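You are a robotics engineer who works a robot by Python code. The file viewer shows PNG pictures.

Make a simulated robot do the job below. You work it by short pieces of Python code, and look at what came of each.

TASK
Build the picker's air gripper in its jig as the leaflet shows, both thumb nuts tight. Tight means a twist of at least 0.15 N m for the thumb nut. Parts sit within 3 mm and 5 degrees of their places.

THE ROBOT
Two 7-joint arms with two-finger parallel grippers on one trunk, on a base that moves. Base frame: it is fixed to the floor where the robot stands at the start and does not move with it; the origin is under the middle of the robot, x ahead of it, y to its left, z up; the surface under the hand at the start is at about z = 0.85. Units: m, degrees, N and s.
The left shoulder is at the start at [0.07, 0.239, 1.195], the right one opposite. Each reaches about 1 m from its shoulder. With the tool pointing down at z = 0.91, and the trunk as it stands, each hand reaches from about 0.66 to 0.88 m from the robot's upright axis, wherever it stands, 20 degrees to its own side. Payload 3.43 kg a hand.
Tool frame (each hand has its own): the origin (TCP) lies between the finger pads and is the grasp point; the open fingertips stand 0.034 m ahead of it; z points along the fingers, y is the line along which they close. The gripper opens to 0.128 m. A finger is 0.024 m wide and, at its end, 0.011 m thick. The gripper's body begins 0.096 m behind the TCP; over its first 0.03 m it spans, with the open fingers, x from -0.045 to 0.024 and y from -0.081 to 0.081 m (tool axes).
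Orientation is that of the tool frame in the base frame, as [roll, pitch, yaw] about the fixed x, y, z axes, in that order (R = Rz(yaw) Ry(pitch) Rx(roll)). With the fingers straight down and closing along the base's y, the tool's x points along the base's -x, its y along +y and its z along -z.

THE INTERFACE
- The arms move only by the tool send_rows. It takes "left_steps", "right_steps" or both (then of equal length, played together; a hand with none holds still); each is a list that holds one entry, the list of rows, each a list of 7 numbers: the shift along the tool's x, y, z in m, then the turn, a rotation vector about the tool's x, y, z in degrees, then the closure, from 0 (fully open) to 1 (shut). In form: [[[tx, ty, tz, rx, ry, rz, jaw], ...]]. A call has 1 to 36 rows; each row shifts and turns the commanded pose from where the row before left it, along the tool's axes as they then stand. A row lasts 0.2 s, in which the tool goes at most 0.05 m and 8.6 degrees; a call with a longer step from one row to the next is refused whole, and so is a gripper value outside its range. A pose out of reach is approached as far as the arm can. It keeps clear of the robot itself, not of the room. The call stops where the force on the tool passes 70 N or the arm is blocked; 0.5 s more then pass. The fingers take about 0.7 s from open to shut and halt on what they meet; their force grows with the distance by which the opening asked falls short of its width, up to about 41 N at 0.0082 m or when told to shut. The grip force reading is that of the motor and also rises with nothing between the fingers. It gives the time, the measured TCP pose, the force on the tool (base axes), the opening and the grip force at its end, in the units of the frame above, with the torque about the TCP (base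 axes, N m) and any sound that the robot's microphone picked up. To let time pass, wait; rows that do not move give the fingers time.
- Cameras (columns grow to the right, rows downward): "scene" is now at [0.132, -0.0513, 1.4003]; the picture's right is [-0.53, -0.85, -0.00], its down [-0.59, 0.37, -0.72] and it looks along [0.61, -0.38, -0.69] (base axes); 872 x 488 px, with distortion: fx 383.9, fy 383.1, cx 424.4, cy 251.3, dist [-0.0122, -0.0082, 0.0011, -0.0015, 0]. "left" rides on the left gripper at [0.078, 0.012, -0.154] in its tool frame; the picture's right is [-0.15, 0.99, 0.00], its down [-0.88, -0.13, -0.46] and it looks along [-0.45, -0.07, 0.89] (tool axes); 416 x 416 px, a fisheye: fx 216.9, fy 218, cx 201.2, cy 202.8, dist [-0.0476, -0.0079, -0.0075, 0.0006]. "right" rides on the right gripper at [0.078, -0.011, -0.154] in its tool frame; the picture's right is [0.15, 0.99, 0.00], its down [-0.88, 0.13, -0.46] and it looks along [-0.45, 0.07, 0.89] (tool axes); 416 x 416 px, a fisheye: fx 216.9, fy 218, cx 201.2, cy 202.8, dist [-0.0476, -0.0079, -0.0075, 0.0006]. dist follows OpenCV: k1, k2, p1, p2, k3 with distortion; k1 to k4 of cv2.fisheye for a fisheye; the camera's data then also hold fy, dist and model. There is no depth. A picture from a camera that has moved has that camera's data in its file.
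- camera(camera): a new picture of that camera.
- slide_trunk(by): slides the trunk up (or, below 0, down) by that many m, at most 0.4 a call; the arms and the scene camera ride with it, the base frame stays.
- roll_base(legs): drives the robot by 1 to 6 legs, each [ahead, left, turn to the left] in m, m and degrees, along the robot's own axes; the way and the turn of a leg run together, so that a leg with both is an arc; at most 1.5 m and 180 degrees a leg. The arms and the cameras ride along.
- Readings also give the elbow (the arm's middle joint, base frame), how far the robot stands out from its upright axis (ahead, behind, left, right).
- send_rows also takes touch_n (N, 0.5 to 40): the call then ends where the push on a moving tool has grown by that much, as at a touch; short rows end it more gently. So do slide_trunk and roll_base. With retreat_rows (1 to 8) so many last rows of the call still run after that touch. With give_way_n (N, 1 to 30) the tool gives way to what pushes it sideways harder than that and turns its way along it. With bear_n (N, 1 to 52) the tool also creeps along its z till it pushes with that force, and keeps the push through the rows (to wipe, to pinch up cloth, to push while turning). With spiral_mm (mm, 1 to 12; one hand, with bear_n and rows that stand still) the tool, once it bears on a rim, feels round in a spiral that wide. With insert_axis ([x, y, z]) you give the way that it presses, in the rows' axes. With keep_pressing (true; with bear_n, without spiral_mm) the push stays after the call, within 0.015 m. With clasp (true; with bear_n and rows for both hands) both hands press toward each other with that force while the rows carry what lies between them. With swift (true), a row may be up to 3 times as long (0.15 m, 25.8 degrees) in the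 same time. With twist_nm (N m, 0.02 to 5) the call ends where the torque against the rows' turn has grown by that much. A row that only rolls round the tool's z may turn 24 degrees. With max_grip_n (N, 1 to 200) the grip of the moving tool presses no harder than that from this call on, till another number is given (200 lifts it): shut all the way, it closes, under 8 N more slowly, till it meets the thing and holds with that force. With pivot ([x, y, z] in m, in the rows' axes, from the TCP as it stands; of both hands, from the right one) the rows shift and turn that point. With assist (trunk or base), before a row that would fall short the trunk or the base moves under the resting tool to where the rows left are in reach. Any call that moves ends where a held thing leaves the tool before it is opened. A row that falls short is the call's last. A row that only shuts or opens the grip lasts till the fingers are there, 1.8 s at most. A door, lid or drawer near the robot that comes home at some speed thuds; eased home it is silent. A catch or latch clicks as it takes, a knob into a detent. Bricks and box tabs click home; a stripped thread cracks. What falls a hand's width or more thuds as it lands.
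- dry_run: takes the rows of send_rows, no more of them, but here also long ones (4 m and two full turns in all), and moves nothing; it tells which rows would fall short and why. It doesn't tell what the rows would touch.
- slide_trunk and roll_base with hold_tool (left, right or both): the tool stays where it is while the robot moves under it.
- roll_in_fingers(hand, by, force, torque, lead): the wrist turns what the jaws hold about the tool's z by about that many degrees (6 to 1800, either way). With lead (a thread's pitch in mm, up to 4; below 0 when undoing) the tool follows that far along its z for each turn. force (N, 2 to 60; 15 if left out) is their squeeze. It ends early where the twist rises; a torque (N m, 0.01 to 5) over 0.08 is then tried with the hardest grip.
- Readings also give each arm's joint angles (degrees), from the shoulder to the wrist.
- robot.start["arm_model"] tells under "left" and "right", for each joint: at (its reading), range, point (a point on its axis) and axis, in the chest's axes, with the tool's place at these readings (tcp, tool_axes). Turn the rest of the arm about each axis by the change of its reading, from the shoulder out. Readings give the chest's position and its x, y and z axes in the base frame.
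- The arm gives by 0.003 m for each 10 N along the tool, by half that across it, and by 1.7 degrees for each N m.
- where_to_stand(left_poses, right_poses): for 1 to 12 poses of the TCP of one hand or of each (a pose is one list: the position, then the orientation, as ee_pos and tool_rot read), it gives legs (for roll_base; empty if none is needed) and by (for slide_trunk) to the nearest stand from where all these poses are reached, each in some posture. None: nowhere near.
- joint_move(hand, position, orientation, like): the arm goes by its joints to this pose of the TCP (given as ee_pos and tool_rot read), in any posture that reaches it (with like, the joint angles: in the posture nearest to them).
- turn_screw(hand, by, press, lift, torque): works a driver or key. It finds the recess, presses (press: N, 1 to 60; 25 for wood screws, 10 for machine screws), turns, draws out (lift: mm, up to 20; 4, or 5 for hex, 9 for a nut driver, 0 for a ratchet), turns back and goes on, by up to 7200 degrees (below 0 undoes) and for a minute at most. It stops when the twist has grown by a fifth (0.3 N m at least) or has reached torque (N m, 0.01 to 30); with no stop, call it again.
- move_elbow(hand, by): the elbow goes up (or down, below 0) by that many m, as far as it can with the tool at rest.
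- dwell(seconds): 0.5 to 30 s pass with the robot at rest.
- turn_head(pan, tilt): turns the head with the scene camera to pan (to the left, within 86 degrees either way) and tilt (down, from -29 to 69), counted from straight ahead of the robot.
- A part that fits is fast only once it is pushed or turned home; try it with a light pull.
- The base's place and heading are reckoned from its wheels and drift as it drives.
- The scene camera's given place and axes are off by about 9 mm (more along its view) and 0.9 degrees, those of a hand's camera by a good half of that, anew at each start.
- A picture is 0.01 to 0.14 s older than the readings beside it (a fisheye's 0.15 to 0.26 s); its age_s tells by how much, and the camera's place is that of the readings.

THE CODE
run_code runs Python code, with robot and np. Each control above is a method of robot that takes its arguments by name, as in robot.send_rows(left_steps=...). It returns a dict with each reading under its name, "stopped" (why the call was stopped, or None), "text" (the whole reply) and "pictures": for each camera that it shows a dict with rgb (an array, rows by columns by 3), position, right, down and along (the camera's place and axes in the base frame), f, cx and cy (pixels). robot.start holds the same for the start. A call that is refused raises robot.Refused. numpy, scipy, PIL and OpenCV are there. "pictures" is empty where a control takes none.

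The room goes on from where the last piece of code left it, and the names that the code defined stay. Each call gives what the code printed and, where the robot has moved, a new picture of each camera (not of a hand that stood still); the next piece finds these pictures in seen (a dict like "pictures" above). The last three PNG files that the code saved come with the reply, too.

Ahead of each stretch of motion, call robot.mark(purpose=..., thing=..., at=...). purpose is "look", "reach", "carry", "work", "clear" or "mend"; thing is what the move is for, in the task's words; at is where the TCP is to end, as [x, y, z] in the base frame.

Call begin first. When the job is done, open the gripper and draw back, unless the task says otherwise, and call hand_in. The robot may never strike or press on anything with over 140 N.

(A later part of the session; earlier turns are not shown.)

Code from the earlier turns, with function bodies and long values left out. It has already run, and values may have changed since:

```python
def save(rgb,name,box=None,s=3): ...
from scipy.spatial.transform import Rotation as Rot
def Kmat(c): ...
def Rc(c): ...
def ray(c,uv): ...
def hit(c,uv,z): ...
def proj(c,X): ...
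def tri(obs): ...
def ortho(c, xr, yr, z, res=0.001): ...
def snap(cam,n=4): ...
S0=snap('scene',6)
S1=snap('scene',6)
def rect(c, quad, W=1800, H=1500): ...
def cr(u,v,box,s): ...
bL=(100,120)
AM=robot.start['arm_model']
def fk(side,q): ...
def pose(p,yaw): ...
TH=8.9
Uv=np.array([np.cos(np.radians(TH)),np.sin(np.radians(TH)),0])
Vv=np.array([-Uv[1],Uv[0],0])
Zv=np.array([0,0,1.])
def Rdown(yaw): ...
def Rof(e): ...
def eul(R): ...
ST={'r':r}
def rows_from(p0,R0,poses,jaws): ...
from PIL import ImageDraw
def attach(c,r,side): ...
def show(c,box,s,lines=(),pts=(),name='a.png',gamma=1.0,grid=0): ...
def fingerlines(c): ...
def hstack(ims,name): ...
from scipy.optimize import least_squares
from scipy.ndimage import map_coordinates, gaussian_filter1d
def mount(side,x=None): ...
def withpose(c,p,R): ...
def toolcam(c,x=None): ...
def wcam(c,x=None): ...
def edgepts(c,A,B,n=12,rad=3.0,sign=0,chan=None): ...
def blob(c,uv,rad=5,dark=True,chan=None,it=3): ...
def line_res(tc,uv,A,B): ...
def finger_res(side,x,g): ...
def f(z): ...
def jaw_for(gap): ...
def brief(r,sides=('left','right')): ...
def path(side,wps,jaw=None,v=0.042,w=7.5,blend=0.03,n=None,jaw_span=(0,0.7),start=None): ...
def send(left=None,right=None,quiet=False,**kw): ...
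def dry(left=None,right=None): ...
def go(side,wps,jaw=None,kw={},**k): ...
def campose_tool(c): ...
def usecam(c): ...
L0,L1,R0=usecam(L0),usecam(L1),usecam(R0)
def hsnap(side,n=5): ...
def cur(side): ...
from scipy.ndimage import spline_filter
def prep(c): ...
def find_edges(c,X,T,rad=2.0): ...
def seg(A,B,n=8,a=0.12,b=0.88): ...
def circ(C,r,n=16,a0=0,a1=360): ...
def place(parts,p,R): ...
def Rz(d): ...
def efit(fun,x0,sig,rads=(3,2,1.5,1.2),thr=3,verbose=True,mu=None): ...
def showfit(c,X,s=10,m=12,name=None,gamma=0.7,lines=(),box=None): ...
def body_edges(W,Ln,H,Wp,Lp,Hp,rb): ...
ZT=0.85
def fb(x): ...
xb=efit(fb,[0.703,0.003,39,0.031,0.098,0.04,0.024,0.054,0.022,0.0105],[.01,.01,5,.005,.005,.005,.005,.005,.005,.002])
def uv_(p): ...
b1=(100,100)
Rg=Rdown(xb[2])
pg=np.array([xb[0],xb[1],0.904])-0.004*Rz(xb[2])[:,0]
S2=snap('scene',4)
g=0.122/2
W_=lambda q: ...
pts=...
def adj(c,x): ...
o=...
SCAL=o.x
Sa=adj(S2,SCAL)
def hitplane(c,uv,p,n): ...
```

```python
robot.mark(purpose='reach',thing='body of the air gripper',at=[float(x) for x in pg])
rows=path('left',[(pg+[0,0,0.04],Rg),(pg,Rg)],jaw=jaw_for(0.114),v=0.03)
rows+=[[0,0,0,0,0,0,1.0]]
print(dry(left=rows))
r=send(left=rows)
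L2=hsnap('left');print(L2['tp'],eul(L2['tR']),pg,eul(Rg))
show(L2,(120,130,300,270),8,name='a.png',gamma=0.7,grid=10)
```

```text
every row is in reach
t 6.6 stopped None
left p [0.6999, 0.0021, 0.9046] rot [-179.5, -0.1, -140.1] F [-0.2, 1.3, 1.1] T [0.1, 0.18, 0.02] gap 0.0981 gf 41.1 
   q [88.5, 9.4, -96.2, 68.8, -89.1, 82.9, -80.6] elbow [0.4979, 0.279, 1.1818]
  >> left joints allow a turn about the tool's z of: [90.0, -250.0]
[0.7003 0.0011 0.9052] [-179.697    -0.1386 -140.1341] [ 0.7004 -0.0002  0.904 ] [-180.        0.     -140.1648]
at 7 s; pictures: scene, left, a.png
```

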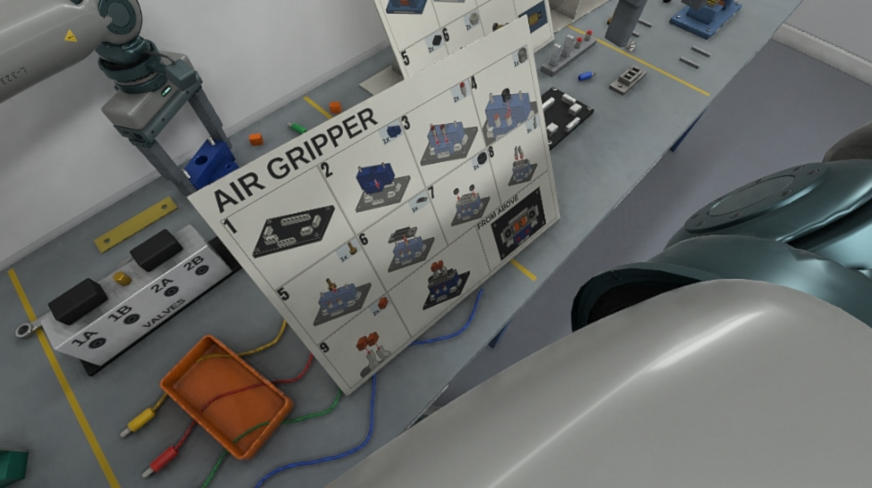

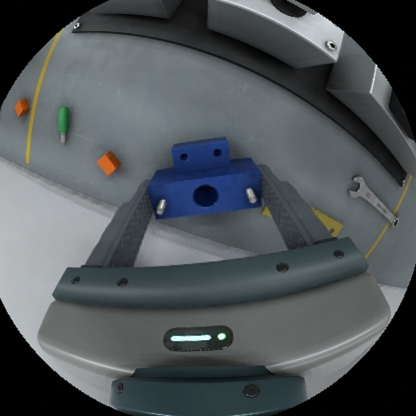

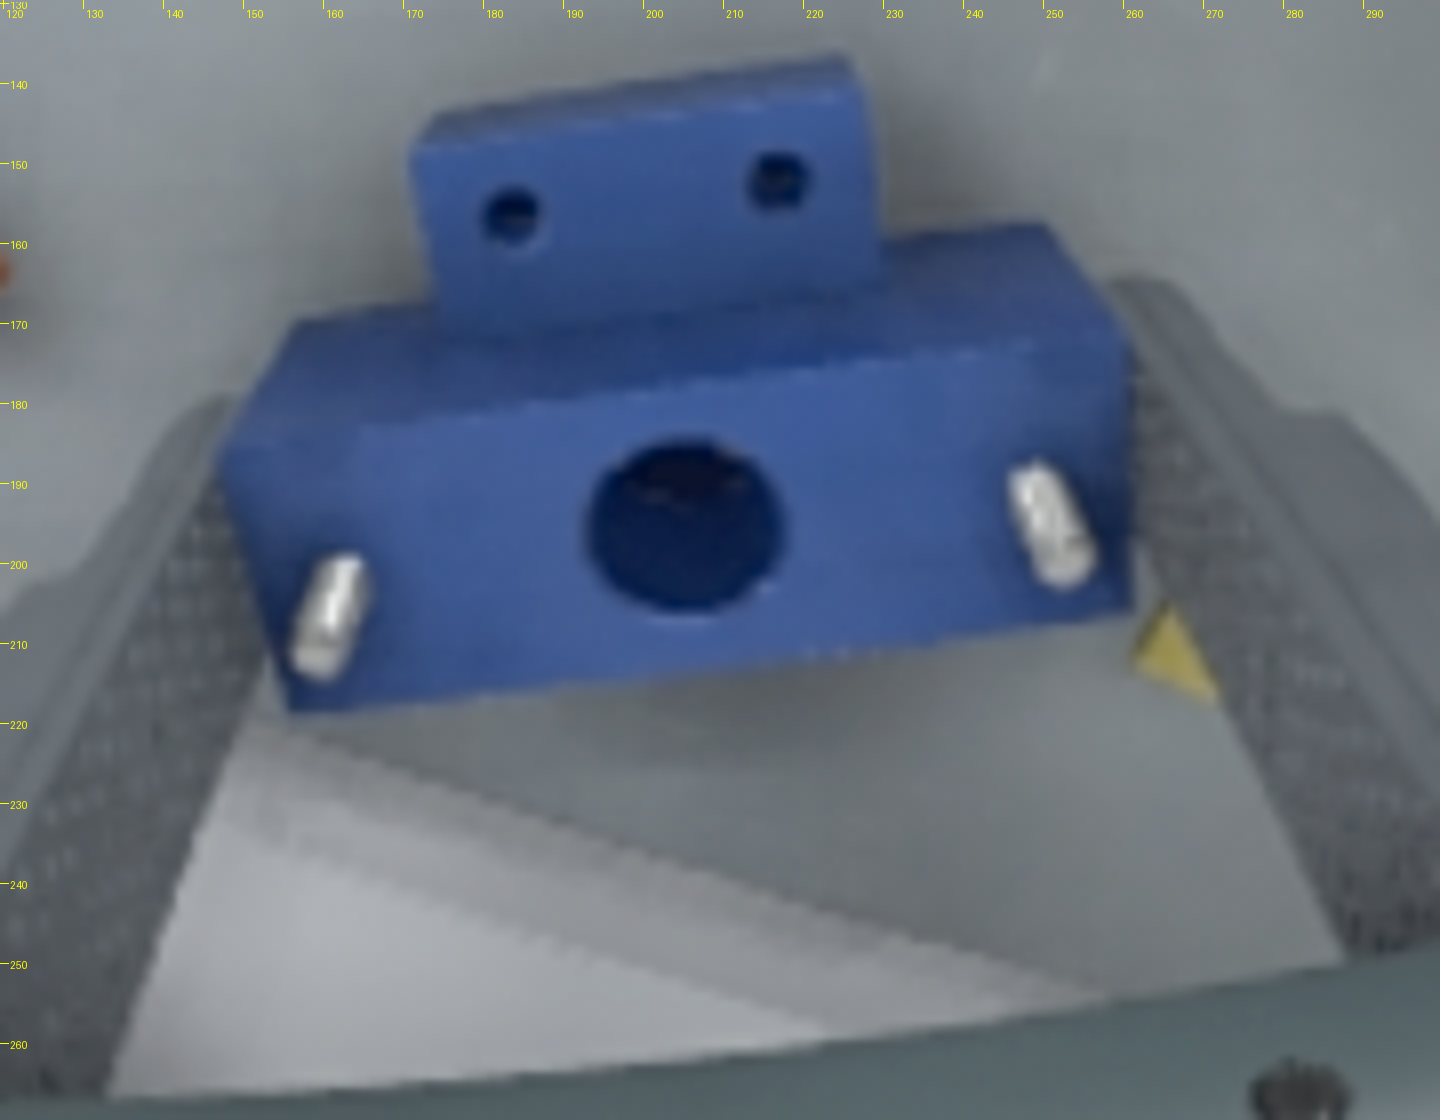

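```python
def body_edges2(W,Ln,H,Wp,Lp,Hp,rb,px,py,rp):
    w=W/2;lp=Lp/2
    return body_edges(W,Ln,H,Wp,Lp,Hp,rb)+[circ([-px,py,Hp],rp,8),circ([-px,-py,Hp],rp,8),seg([-w-Wp,-lp,Hp],[-w-Wp,lp,Hp],8)]
def fb(x):
    E=body_edges2(*x[4:14]);p=np.array([x[0],x[1],x[3]])
    return [(L1,*place(E,p,Rz(x[2]))),(L2,*place(E,p+Rz(x[2])@[x[14],x[15],0],Rz(x[2]+x[16])))]
xb2=efit(fb,[xb[0],xb[1],xb[2],0.849,*xb[3:10],0.031,0.015,0.0033,0,0,0],[.01,.01,5,.01,.005,.005,.005,.005,.005,.005,.002,.003,.003,.001,.001,.002,.5])
showfit(L2,fb(xb2)[1][1],10,name='a.png',lines=fingerlines(L2))
pb=np.array([xb2[0],xb2[1],xb2[3]])+Rz(xb2[2])@[xb2[14],xb2[15],0]
print('in tool',L2['tR'].T@(pb-L2['tp']))
print('stud', hit(L2,[(162.6,201.8),(248.7,190.2)],xb2[3]+xb2[6]))
```

```text
x [ 0.7035  0.0022 39.9393  0.8508  0.0337  0.0967  0.0424  0.0239  0.0517  0.019   0.0104  0.0308  0.0151  0.0032  0.0001  0.0009 -0.0156] 
sd [0.0004 0.0002 0.1434 0.0012 0.0002 0.0005 0.0004 0.0002 0.0004 0.0007 0.0001 0.0003 0.0002 0.0001 0.0001 0.0001 0.1666] rms px 0.32 n 251 / 252
in tool [-0.0034  0.      0.0544]
stud [[ 0.7272 -0.0258  0.8932]
 [ 0.6785  0.0315  0.8932]]
at 7 s; pictures: a.png
```

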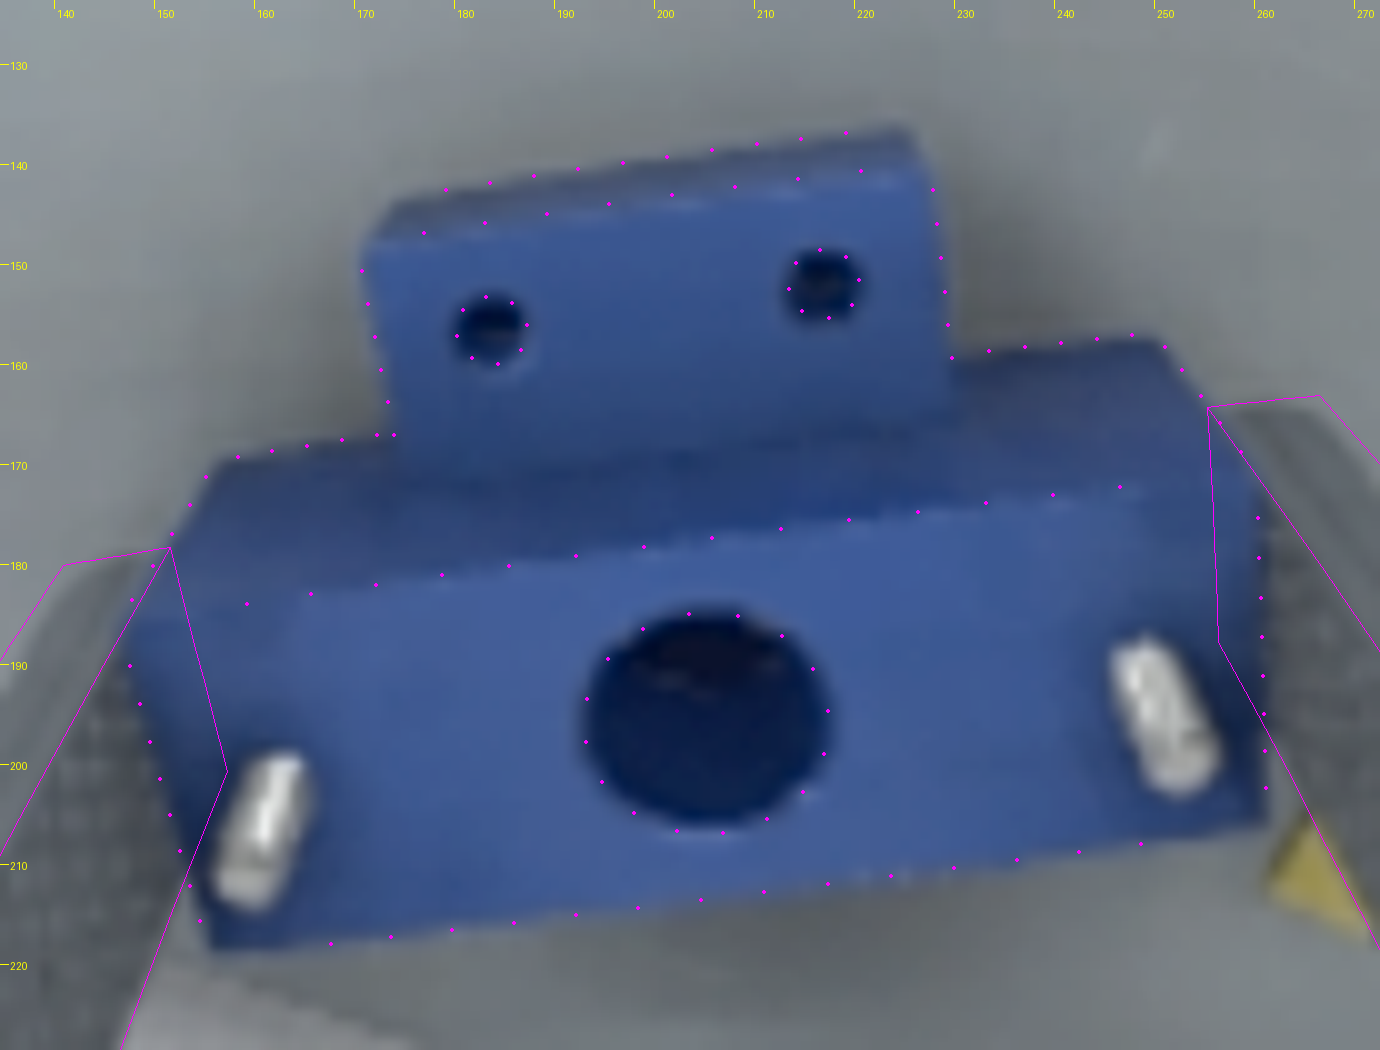

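```python
def ik_follow(side,q0,poses,chest,Rch):
    q=np.array(q0,float);out=[]
    for p,R in poses:
        pc=Rch.T@(p-chest);Rc_=Rch.T@R
        for it in range(60):
            pp,RR,pts,ax=fk(side,q)
            e=np.r_[pc-pp,Rot.from_matrix(Rc_@RR.T).as_rotvec()]
            if np.linalg.norm(e)<2e-4:break
            J=np.vstack([np.cross(ax,pp-pts).T,ax.T])
            dq=J.T@np.linalg.solve(J@J.T+1e-5*np.eye(6),e)
            q+=np.degrees(dq)*min(1,0.1/np.abs(dq).max())
        out.append((q.copy(),pts@Rch.T+chest,np.linalg.norm(e)))
    return out
def interp(a,b,n=10):
    return [(a[0]+(b[0]-a[0])*t,a[1]@Rot.from_rotvec(Rot.from_matrix(a[1].T@b[1]).as_rotvec()*t).as_matrix()) for t in np.linspace(0,1,n+1)[1:]]
ch=np.array([0.0065,-0.0055,1.191])
o=ik_follow('left',AM['left']['at'],interp((L0['tp'],L0['tR']),(L1['tp'],L1['tR']))+interp((L1['tp'],L1['tR']),(L2['tp'],L2['tR'])),ch,np.eye(3))
print(o[9][0],o[9][1][3]);print(o[19][0],o[19][1][3]);print(ST['r']['chest position'])
def B(u,v,z): return u*Uv+v*Vv+z*Zv
# leaflet as a cloud of points
def sheet(a,b,c,d,n=25):
    s=np.linspace(0,1,n)[:,None,None];t=np.linspace(0,1,n)[None,:,None]
    return ((1-t)*((1-s)*a+s*b)+t*((1-s)*d+s*c)).reshape(-1,3)
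S0a,S1a=adj(S0,SCAL),adj(S1,SCAL)
TR,e=tri([(S0a,(540,171.5)),(S1a,(526,15.5)),(R0,(267.5,271.5))]);print('TR',uv_(TR),e)
BR,e=tri([(S0a,(579.5,354)),(S1a,(559.5,218)),(R0,(247,128))]);print('BR',uv_(BR),e)
TL,e=tri([(S0a,(212,333)),(S1a,(187,198)),(R0,(414,249))]);print('TL',uv_(TL),e)
BL=hit(S1a,(347,396),0.85);print('BL',uv_(BL))
print('nut1',uv_(hit(R0,blob(R0,(221,177),7),0.856)),'jig',uv_(hit(R0,(168,192),0.858)))
print('chute TL',uv_(tri([(S0a,(387,107)),(L0,(11,288))])[0]),'BL',uv_(hit(R0,(245.5,242.5),0.85)),'BR',uv_(hit(S0a,(564,180),0.85)))
print('leg',uv_(hit(S1a,(492.7,348),0)),uv_(hit(S1a,(673,152),0)))
```

```text
[ 94.1056  10.128  -89.8617  74.3854 -86.3255  92.2151 -72.6815] [0.4992 0.28   1.2228]
[ 86.8812   9.3603 -93.0955  68.4724 -91.3705  85.3954 -80.8938] [0.5002 0.2742 1.1671]
[0.0037, -0.0019, 1.1948]
TR [ 0.3675 -0.4763  1.1159] [array([-0.7,  0.3]), array([ 0.9, -0.4]), array([-0., -0.])]
BR [ 0.2188 -0.4677  0.8595] [array([-1.8, -0.7]), array([-0. , -0.8]), array([-0.1, -1.7])]
TL [ 0.3911 -0.0578  1.1152] [array([ 0.3, -0.4]), array([-0.8, -0.4]), array([-0. , -0.3])]
BL [ 0.2402 -0.0506  0.85  ]
nut1 [ 0.3343 -0.5201  0.856 ] jig [ 0.3693 -0.6407  0.858 ]
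chute TL [ 0.5186 -0.34    1.235 ] BL [ 0.5211 -0.4458  0.85  ] BR [ 0.5287 -0.876   0.85  ]
leg [ 0.218 -0.505  0.   ] [ 0.2467 -1.8675  0.    ]
at 7 s; pictures: none, as the robot has not moved
```

```python
LEAF=sheet(B(0.38,-0.05,1.13),B(0.37,-0.476,1.125),B(0.222,-0.47,0.85),B(0.235,-0.05,0.85))
print('chute top',uv_(hitplane(S0a,(387,107),B(0,-0.446,0),Vv)),uv_(hitplane(S0a,(536,56),B(0,-0.876,0),Vv)))
CHUTE=sheet(B(0.67,-0.446,1.13),B(0.67,-0.876,1.13),B(0.525,-0.876,0.85),B(0.521,-0.446,0.85))
def segdist(A,B_,C):
    d=B_-A;t=np.clip((C-A)@d/(d@d),0,1);return np.linalg.norm(C-A-t[:,None]*d,axis=1).min()
def clear(pts,C): return min(segdist(pts[i],pts[i+1],C) for i in range(1,6))
def swivel(side,q,chest,Rch,dz):
    q=np.array(q,float);p0,R0,pts,ax=fk(side,q);z0=pts[3][2]
    for it in range(200):
        pp,RR,pts,ax=fk(side,q)
        if abs(pts[3][2]-z0-dz)<0.003:break
        J=np.vstack([np.cross(ax,pp-pts).T,ax.T]);n=np.linalg.svd(J)[2][-1]
        g=(np.cross(ax[:3],pts[3]-pts[:3])[:,2]@n[:3])
        if abs(g)<0.02:break
        e=np.r_[p0-pp,Rot.from_matrix(R0@RR.T).as_rotvec()]
        q+=np.degrees(np.linalg.pinv(J)@e+n*np.sign(g)*np.sign(z0+dz-pts[3][2])*0.02)
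    return q
qL=ST['r']['left_joint angles']
for vs in(-0.62,-0.72):
  for dz in(0.15,0.25):
    for el in(0,0.1,0.15):
        o=ik_follow('left',qL,interp((L2['tp'],L2['tR']),(np.array([0.56,0.06,1.06]),Rdown(0))),ch,np.eye(3))
        q=swivel('left',o[-1][0],ch,np.eye(3),el) if el else o[-1][0]
        c2=B(-0.11,vs,1.191+dz);Rch=Rz(TH)
        pA=c2+Rch@(np.array([0.56,0.06,1.06])-ch)
        o=ik_follow('left',q,interp((pA,Rdown(TH)),(B(0.372,-0.64,1.0),Rdown(TH)))+interp((B(0.372,-0.64,1.0),Rdown(TH)),(B(0.372,-0.64,0.912),Rdown(TH))),c2,Rch)
        print(vs,dz,el,'clear',round(min(clear(x[1],LEAF) for x in o),3),'elbow',uv_(o[-1][1][3]),np.round(o[-1][0]))
```

```text
chute top [ 0.6685 -0.446   1.1119] [ 0.6814 -0.876   1.1084]
-0.62 0.15 0 clear 0.064 elbow [ 0.369  -0.3143  1.2393] [  77.   13. -105.  104. -107.   76.  -85.]
-0.62 0.15 0.1 clear 0.116 elbow [ 0.3858 -0.3662  1.3461] [  93.    5. -126.  104.  -96.   55.  -80.]
-0.62 0.15 0.15 clear 0.142 elbow [ 0.3792 -0.4201  1.4049] [ 102.   -3. -138.  104.  -88.   40.  -80.]
-0.62 0.25 0 clear 0.078 elbow [ 0.3501 -0.3279  1.2765] [  69.   11. -109.   94. -114.   70.  -89.]
-0.62 0.25 0.1 clear 0.123 elbow [ 0.3796 -0.3823  1.367 ] [  83.    3. -130.   94. -103.   51.  -81.]
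-0.62 0.25 0.15 clear 0.146 elbow [ 0.3814 -0.4367  1.4182] [  90.   -5. -143.   94.  -95.   37.  -78.]
-0.72 0.15 0 clear 0.063 elbow [ 0.3417 -0.3162  1.241 ] [  77.   26. -105.  112. -110.   76.  -90.]
-0.72 0.15 0.1 clear 0.114 elbow [ 0.3713 -0.3665  1.3471] [  93.   18. -128.  112. -102.   55.  -83.]
-0.72 0.15 0.15 clear 0.141 elbow [ 0.3773 -0.4224  1.4069] [ 102.   10. -141.  112.  -98.   40.  -80.]
-0.72 0.25 0 clear 0.08 elbow [ 0.3282 -0.3326  1.2821] [  68.   24. -109.  103. -117.   69.  -93.]
-0.72 0.25 0.1 clear 0.124 elbow [ 0.3704 -0.3863  1.3717] [  83.   16. -132.  103. -110.   50.  -83.]
-0.72 0.25 0.15 clear 0.146 elbow [ 0.3841 -0.442   1.422 ] [  91.    7. -145.  103. -106.   37.  -77.]
at 7 s; pictures: none, as the robot has not moved
```

```python
robot.mark(purpose='carry',thing='body of the air gripper',at=[float(x) for x in B(0.372,-0.64,0.912)])
p,R=cur('left')
r=go('left',[(p+[-0.004,0,0.06],R),((0.58,0.03,1.05),Rdown(0))])
if r['stopped'] is None and r['left_finger_gap']>0.09:
    r=robot.slide_trunk(by=0.18);ST['r']=r;brief(r)
    r=robot.move_elbow(hand='left',by=0.11);ST['r']=r;brief(r,['left'])
```

```text
t 8.8 stopped None
left p [0.5808, 0.0304, 1.0499] rot [179.9, 0.2, -179.6] F [-0.2, 0.0, -4.3] T [-0.03, -0.01, 0.0] gap 0.0981 gf 41.2 
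   q [99.9, 20.0, -89.4, 98.3, -80.6, 92.6, -101.1] elbow [0.4781, 0.353, 1.2689]
  >> left joints allow a turn about the tool's z of: [70.0, -300.0]
t 11.7 stopped None
left p [0.5806, 0.0309, 1.23] rot [179.8, 0.1, 179.9] F [-0.2, 0.7, -4.5] T [0.0, 0.02, 0.01] gap 0.0981 gf 41.2 
   q [100.2, 20.0, -89.9, 98.3, -80.2, 92.2, -101.6] elbow [0.4726, 0.353, 1.447]
right p [0.3346, -0.5129, 1.3365] rot [179.9, -0.3, -180.0] F [-0.2, 0.1, 0.2] T [0.0, 0.01, 0.03] gap 0.1279 gf 0.1 
   q [24.0, 123.6, -15.2, 123.8, 122.1, -83.0, 20.2] elbow [0.0055, -0.5992, 1.5987]
t 13.0 stopped None
left p [0.5799, 0.0298, 1.2283] rot [179.8, 0.2, 179.8] F [0.1, -0.3, -4.4] T [0.01, -0.03, 0.0] gap 0.0981 gf 40.6 
   q [118.3, 16.2, -115.1, 98.3, -64.4, 71.5, -108.3] elbow [0.4455, 0.3294, 1.5608]
at 13 s; pictures: scene, right, left
```

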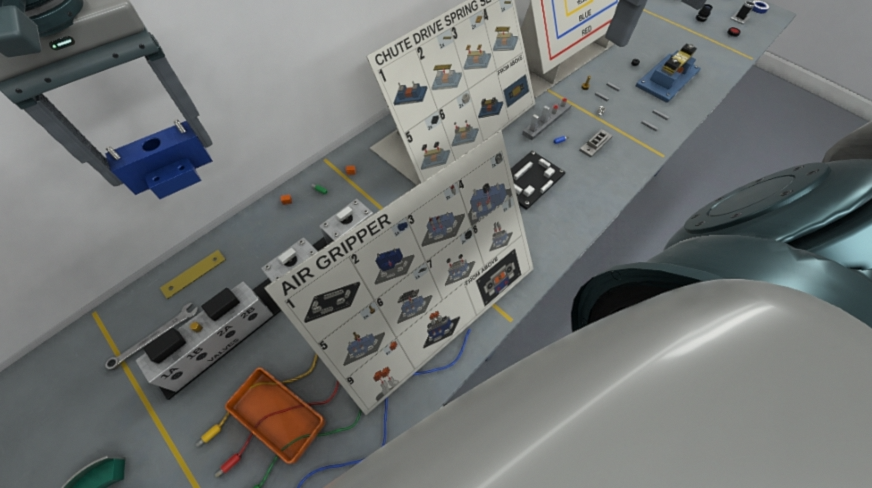

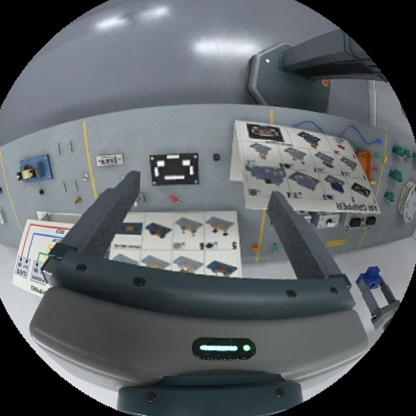

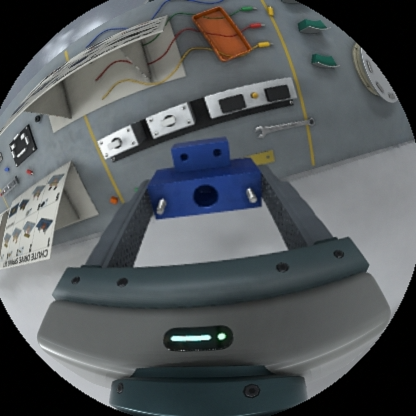

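```python
R1=hsnap('right');L3=hsnap('left');S3=snap('scene')
r=robot.roll_base(legs=[[-0.108,-0.30,9.0],[0.0,-0.345,0.0]]);ST['r']=r;brief(r);print(r['robot x, y, heading'],uv_([*r['robot x, y, heading'][:2],0]))
r=robot.turn_head(pan=-15,tilt=58);ST['r']=r
S4=snap('scene');R2=hsnap('right');L4=hsnap('left')
save(S4['rgb'],'a.png',None,2)
```

```text
t 18.0 stopped None
left p [0.5371, -0.5378, 1.2296] rot [179.8, 0.0, -171.5] F [0.9, -0.3, -4.0] T [0.0, -0.01, -0.02] gap 0.0981 gf 41.3 
   q [118.3, 16.2, -115.0, 98.3, -64.4, 71.6, -108.3] elbow [0.3588, -0.2632, 1.5614]
right p [0.3762, -1.1109, 1.3369] rot [179.8, -0.1, -171.3] F [-0.2, 0.3, 0.5] T [0.02, -0.02, 0.01] gap 0.1279 gf 0.0 
   q [23.9, 123.7, -14.9, 123.7, 122.3, -83.2, 20.2] elbow [0.0642, -1.2519, 1.597]
[-0.0337, -0.6587, 8.7] [-0.1352 -0.6456  0.    ]
at 19 s; pictures: scene, right, left, a.png
```

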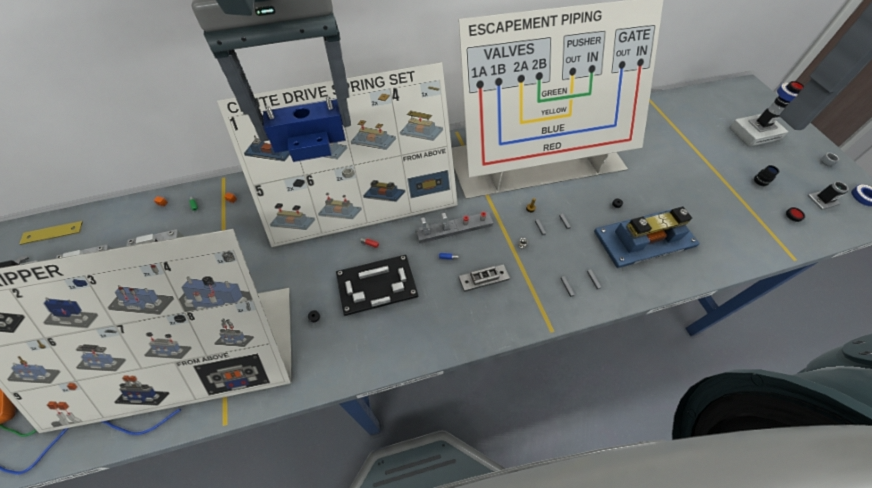

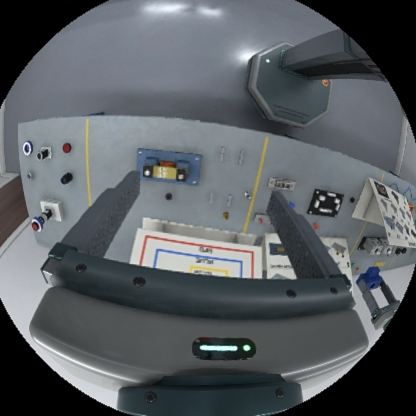

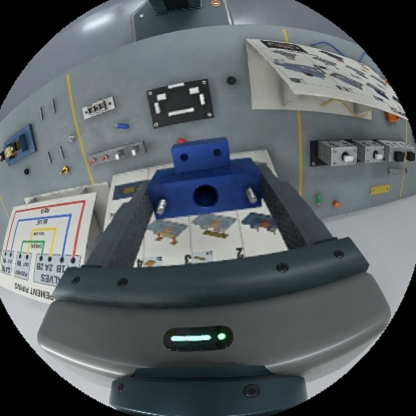

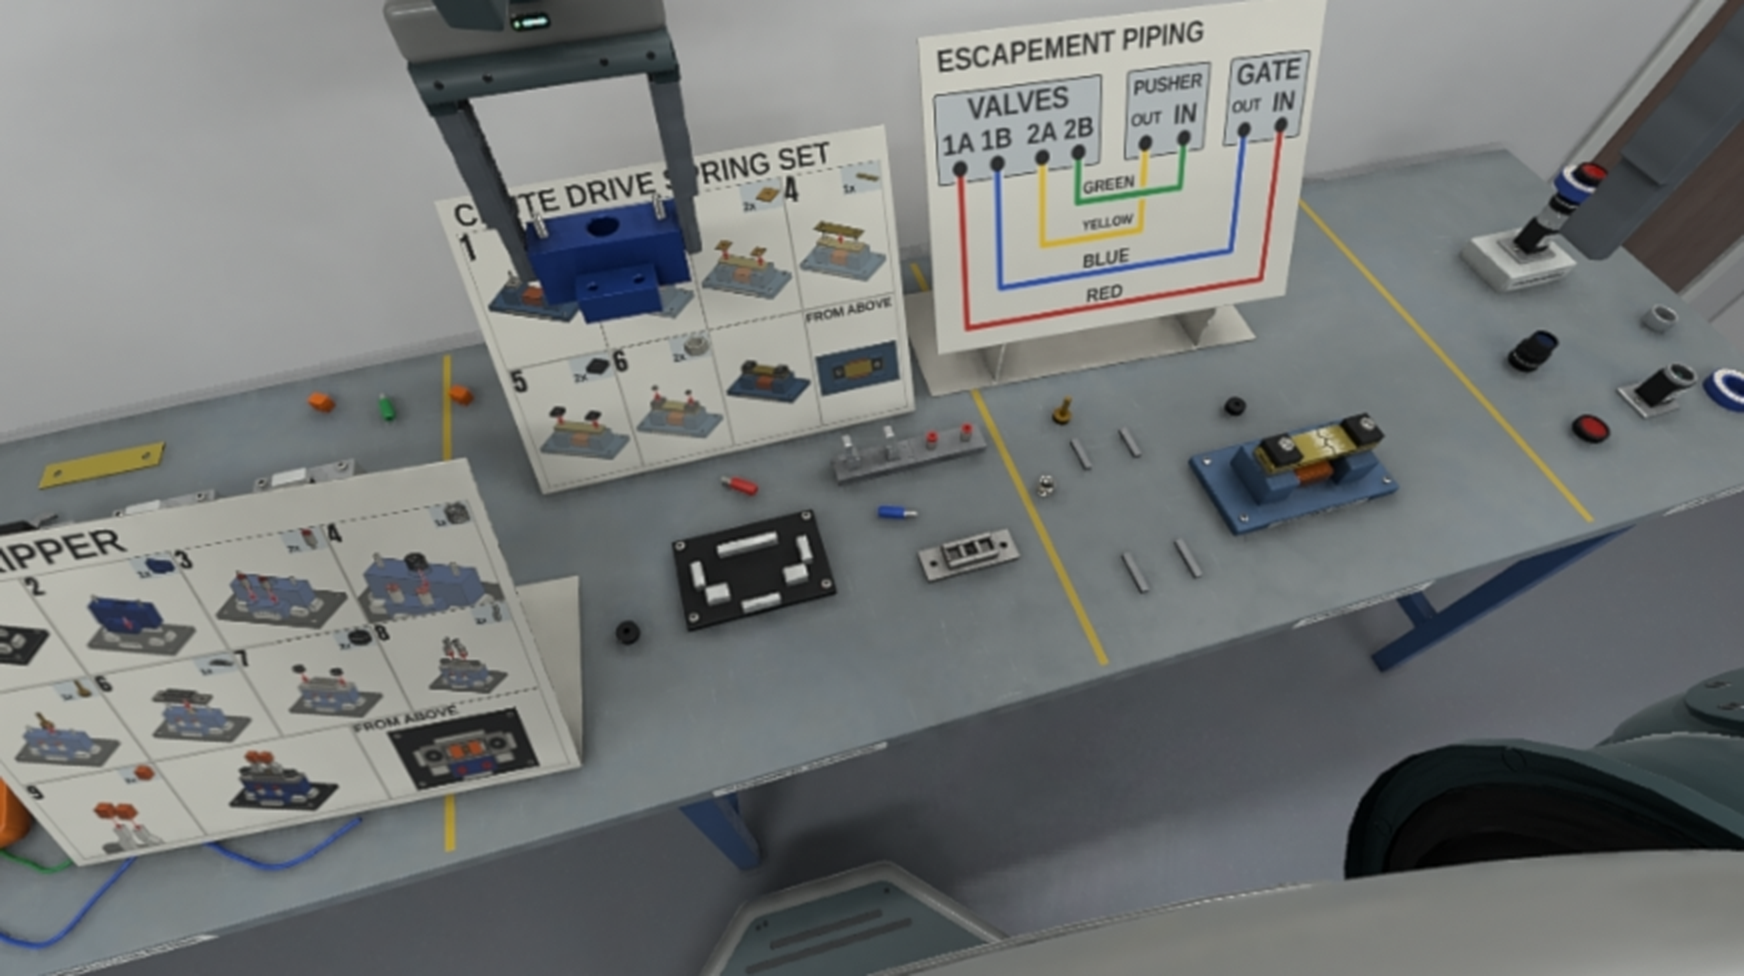

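```python
S4a=adj(S4,SCAL)
show(S4a,(290,180,640,340),5,name='a.png',grid=10)
show(L4,(30,50,260,190),7,name='b.png',grid=10)
show(R2,(130,130,380,240),7,name='c.png',grid=10)
```

```text
at 19 s; pictures: a.png, b.png, c.png
```

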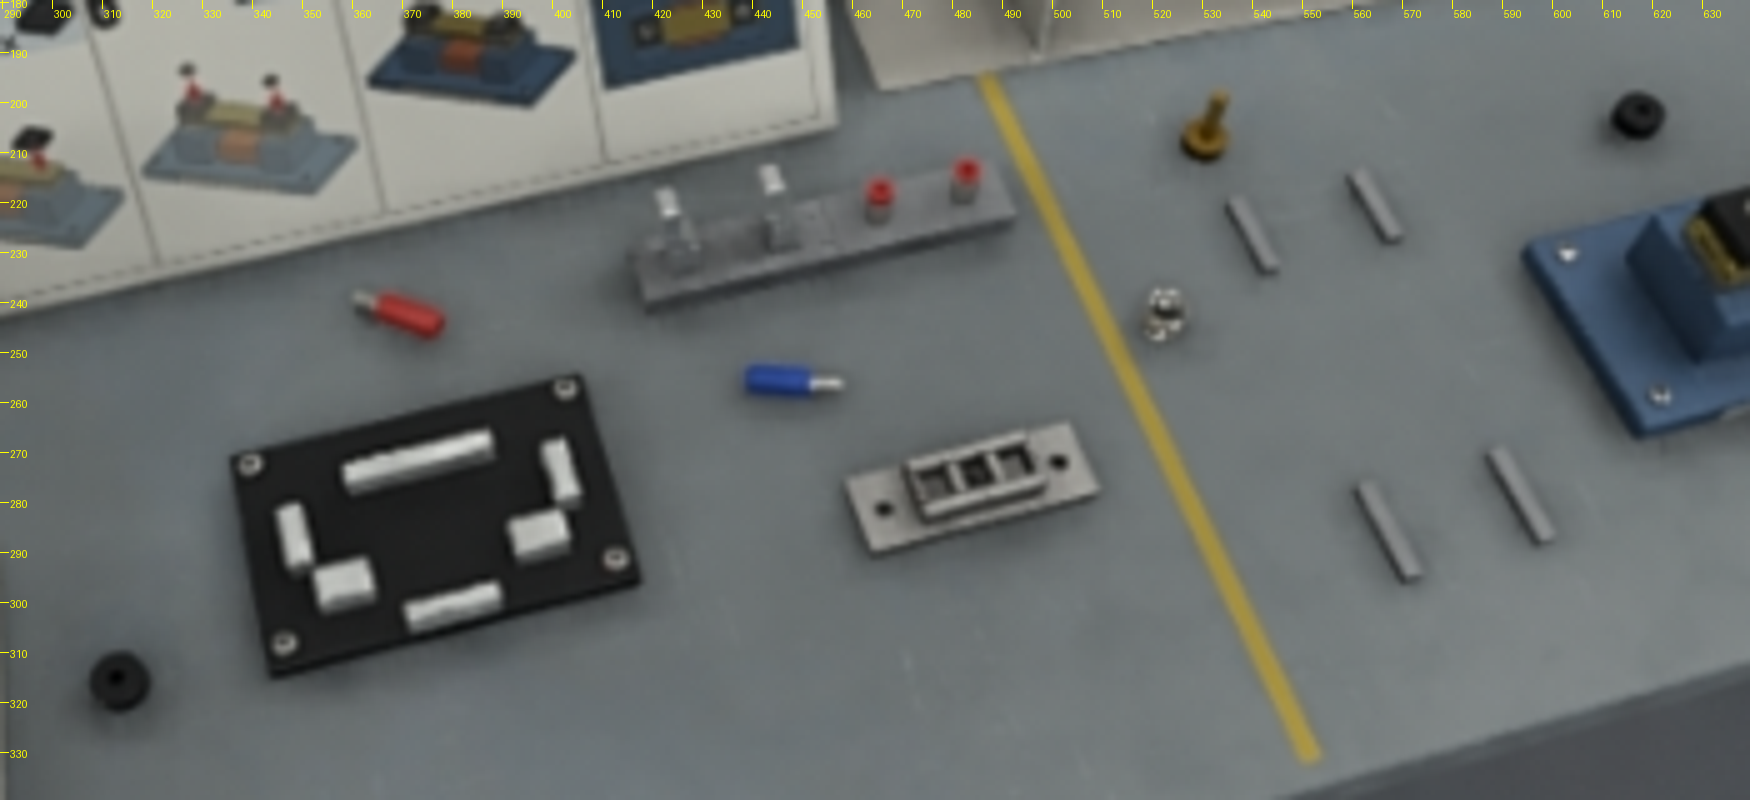

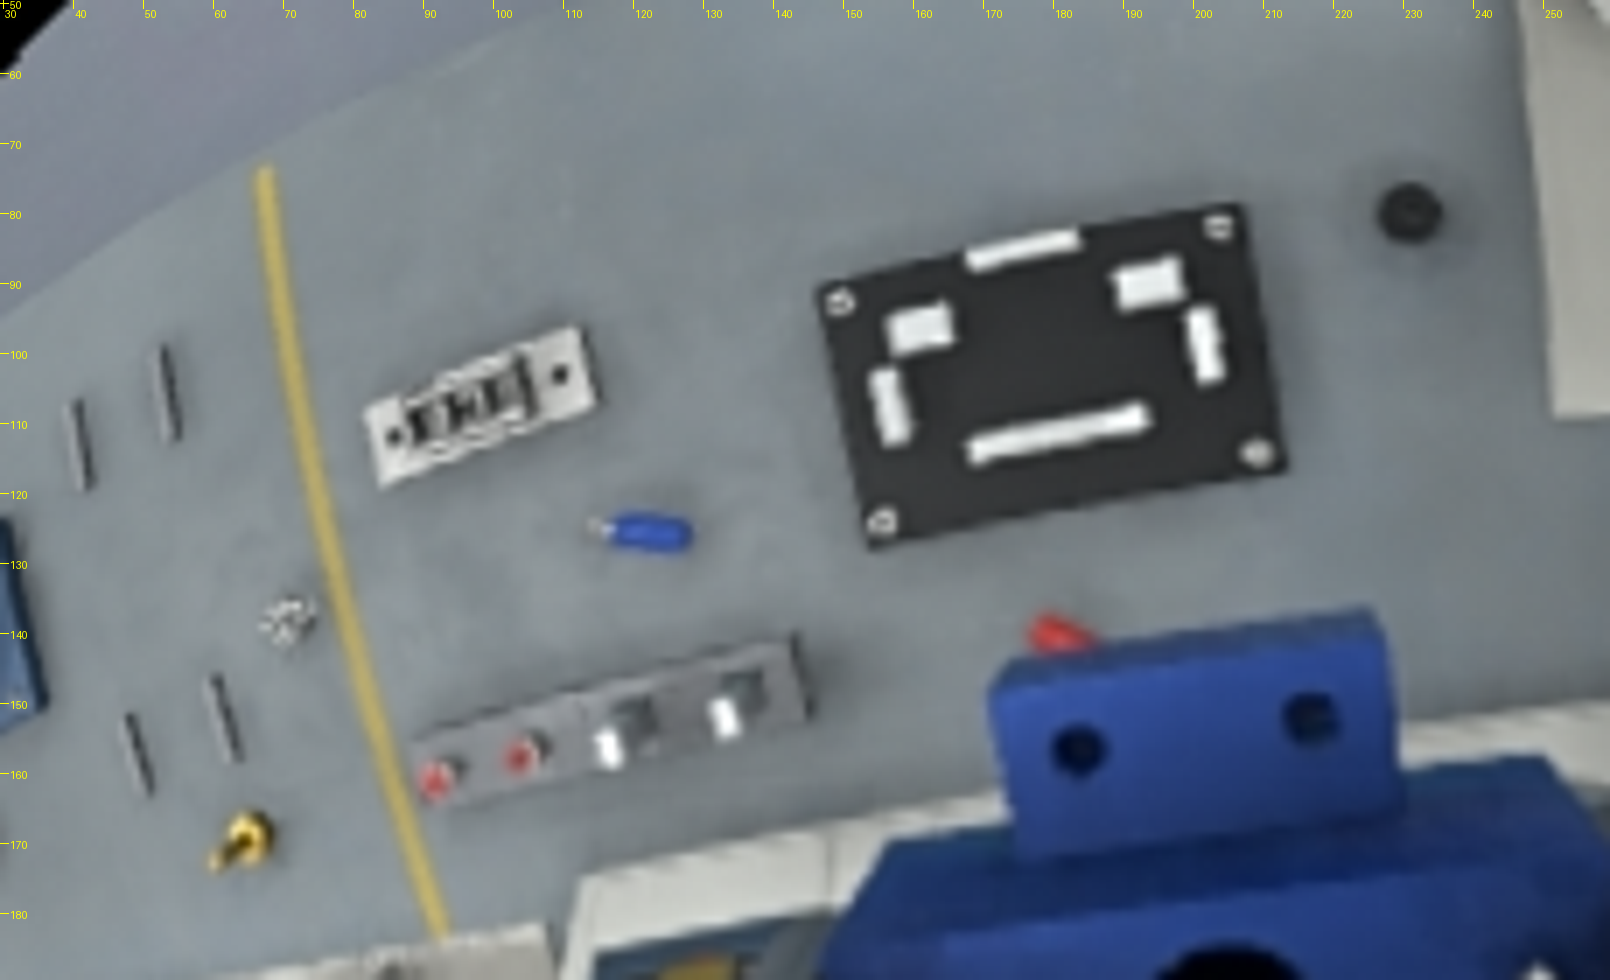

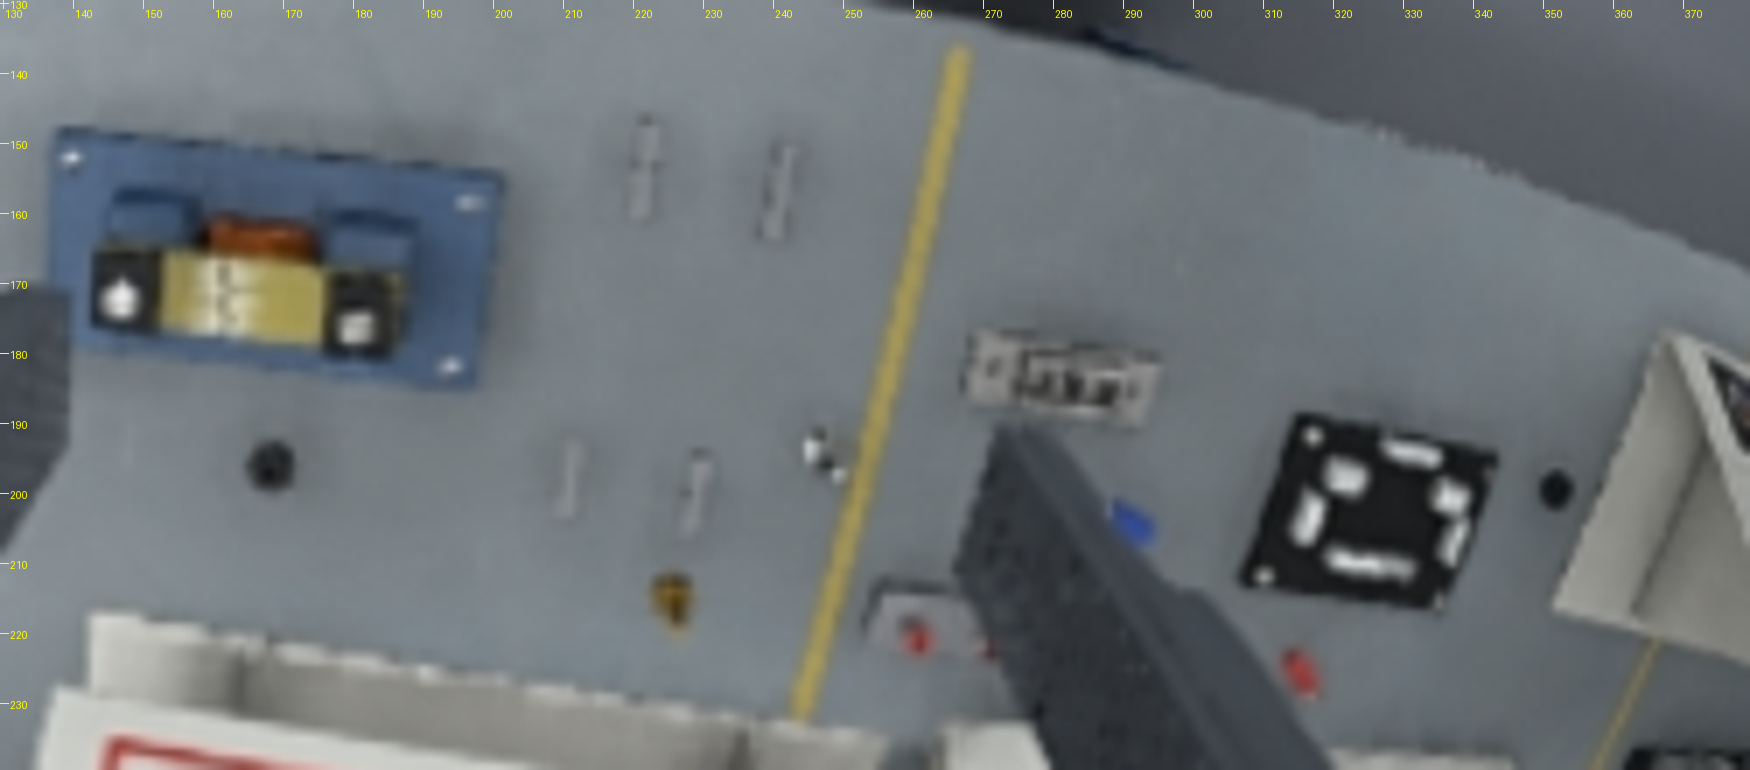

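```python
F={'sFL':dict(S=(346.3,308),L=(203.6,81.8)),'sFR':dict(S=(412.6,291),L=(149.5,92.5),R=(317,191.7)),'sBL':dict(S=(339.2,272.2),L=(209,114.2)),'sBR':dict(S=(402.4,257),L=(155.6,124),R=(310.2,211.7)),
'nut1':dict(S=(313.3,315.5),L=(231,79.8),R=(351.7,199.5)),'nut2':dict(S=(617,202.5),R=(168.2,196)),
'chL':dict(S=(466.2,281.2),L=(109.6,103),R=(291.3,185)),'chR':dict(S=(501.3,271.8),L=(85.8,111.7),R=(271.3,182)),
'f1':dict(S=(465.5,217.5),L=(103.6,157.8)),'f2':dict(S=(482.8,213.3),L=(91.5,161.2),R=(260.8,221)),
'j1':dict(S=(423,220),L=(133,152)),'j2':dict(S=(443.6,215.2),L=(116.5,156.3)),
'spring':dict(S=(522.5,242.2),L=(70.5,138),R=(247,194.5)),'piston':dict(S=(530.4,207.3),L=(65.3,169.3),R=(225.5,214.3)),'ptop':dict(S=(533.4,198.8),L=(60,172.8),R=(226.3,218.3)),
'tape':dict(S=(551.3,331.3),L=(67.3,73.2),R=(266.7,136.2))}
def ff(x):
    C=dict(S=adj(S4,x),L=L4,R=R2);out=[]
    for n,o in F.items():
        X,_=tri([(C[k],u) for k,u in o.items()]);out+=[proj(C[k],X)-u for k,u in o.items()]
    return np.r_[np.concatenate(out)/0.5,(x[:3]-SCAL[:3])/4,(x[3:]-SCAL[3:])/0.4]
o=least_squares(ff,SCAL);print(o.x);SC2=o.x;S4a=adj(S4,SC2)
C=dict(S=S4a,L=L4,R=R2);PT={}
for n,o in F.items():
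    X,e=tri([(C[k],u) for k,u in o.items()]);PT[n]=X;print(n,uv_(X),e)
print('leaflet',uv_(tri([(S4a,(232.8,229.5)),(R2,(399,213))])[0]),uv_(hit(S4a,(290,383),0.85)),uv_(hit(L4,(245,39.5),0.85)))
```

```text
[-3.2336 -2.3134 14.0047 -0.1882 -0.1446 -0.0371]
sFL [ 0.3285 -0.5959  0.8637] [array([ 0.1, -0. ]), array([ 0., -0.])]
sFR [ 0.3309 -0.7276  0.8614] [array([-0. ,  0.1]), array([-0.2,  0.6]), array([ 0.2, -0.2])]
sBL [ 0.41   -0.5949  0.864 ] [array([ 0.3, -0.1]), array([ 0.3, -0.1])]
sBR [ 0.4123 -0.7266  0.862 ] [array([0.1, 0. ]), array([0. , 0.3]), array([ 0.1, -0.1])]
nut1 [ 0.3325 -0.5316  0.8583] [array([-0.1, -0.1]), array([-0.3,  0.7]), array([ 0.3, -0.4])]
nut2 [ 0.4289 -1.2397  0.8561] [array([ 0., -0.]), array([-0., -0.])]
chL [ 0.3272 -0.8381  0.8552] [array([-0.2, -0.1]), array([-0.1,  0.2]), array([ 0.1, -0.2])]
chR [ 0.3282 -0.9141  0.8565] [array([-0.2, -0.1]), array([-0.2,  0.5]), array([ 0.2, -0.4])]
f1 [ 0.4634 -0.8799  0.8792] [array([-0.,  0.]), array([-0.,  0.])]
f2 [ 0.4645 -0.9202  0.8792] [array([ 0., -0.]), array([-0. ,  0.3]), array([ 0.1, -0.2])]
j1 [ 0.4613 -0.784   0.907 ] [array([-0.1,  0.1]), array([-0.1,  0.1])]
j2 [ 0.4626 -0.829   0.9063] [array([-0.,  0.]), array([-0.,  0.])]
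spring [ 0.3846 -0.9854  0.8564] [array([ 0.1, -0.3]), array([0. , 0.3]), array([ 0.2, -0.4])]
piston [ 0.47   -1.0414  0.8535] [array([ 0. , -0.1]), array([0. , 0.1]), array([ 0. , -0.1])]
ptop [ 0.4694 -1.0417  0.8835] [array([0.4, 0.2]), array([ 0.1, -0.1]), array([0. , 0.3])]
tape [ 0.1862 -0.9625  0.8481] [array([-0.2, -0.1]), array([-0.2,  0.4]), array([ 0.2, -0.4])]
leaflet [ 0.2779 -0.5281  1.157 ] [ 0.2189 -0.4756  0.85  ] [ 0.2197 -0.4765  0.85  ]
at 19 s; pictures: none, as the robot has not moved
```

```python
LEAF=sheet(B(0.385,-0.06,1.125),B(0.37,-0.484,1.12),B(0.219,-0.476,0.85),B(0.235,-0.06,0.85))
CHUTE=sheet(B(0.67,-0.46,1.115),B(0.675,-0.89,1.115),B(0.525,-0.89,0.85),B(0.521,-0.46,0.85))
def simcheck(side,rows,show=True):
    r=ST['r'];q=r[side+'_joint angles'];Rch=Rz(r['robot x, y, heading'][2])
    p,R=cur(side);pf,Rf,_,_=fk(side,q);chest=p-Rch@pf
    poses=[]
    for w in rows:
        p=p+R@np.array(w[:3]);R=R@Rot.from_rotvec(np.radians(w[3:6])).as_matrix();poses.append((p,R))
    o=ik_follow(side,q,poses,chest,Rch)
    cl=min(clear(x[1],LEAF) for x in o);cc=min(clear(x[1],CHUTE) for x in o)
    if show:print(side,'rows',len(rows),'link axes to leaflet %.3f chute %.3f'%(cl,cc),'end elbow',uv_(o[-1][1][3]),'q',np.round(o[-1][0]))
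    return min(cl,cc)
YJ=9.9
rl=path('left',[(B(0.438,-0.661,0.985),Rdown(YJ))],n=14)
rr=path('right',[(B(0.44,-0.915,1.10),Rdown(YJ)),(B(0.455,-0.91,1.0),Rdown(YJ))],n=14,blend=0.05)
print(max(np.linalg.norm(w[:3]) for w in rr))
simcheck('left',rl);simcheck('right',rr);print(dry(rl,rr))
```

```text
0.042324260346340556
left rows 14 link axes to leaflet 0.194 chute 0.229 end elbow [ 0.368  -0.3917  1.4133] q [  98.    6. -127.   93.  -82.   54.  -97.]
right rows 14 link axes to leaflet 0.439 chute 0.225 end elbow [ 0.3117 -1.0571  1.5047] q [-66. 155.  25. 103. 109. -35.  53.]
right hand would fall short: row 13, 14 (row 13: joint 1, 2 at its end (1 is at the shoulder); short by 0.02 m and 0.0 degrees; another posture of the arm reaches the last pose; with assist the robot looks for a place from which the rows are in reach)
at 19 s; pictures: scene
```

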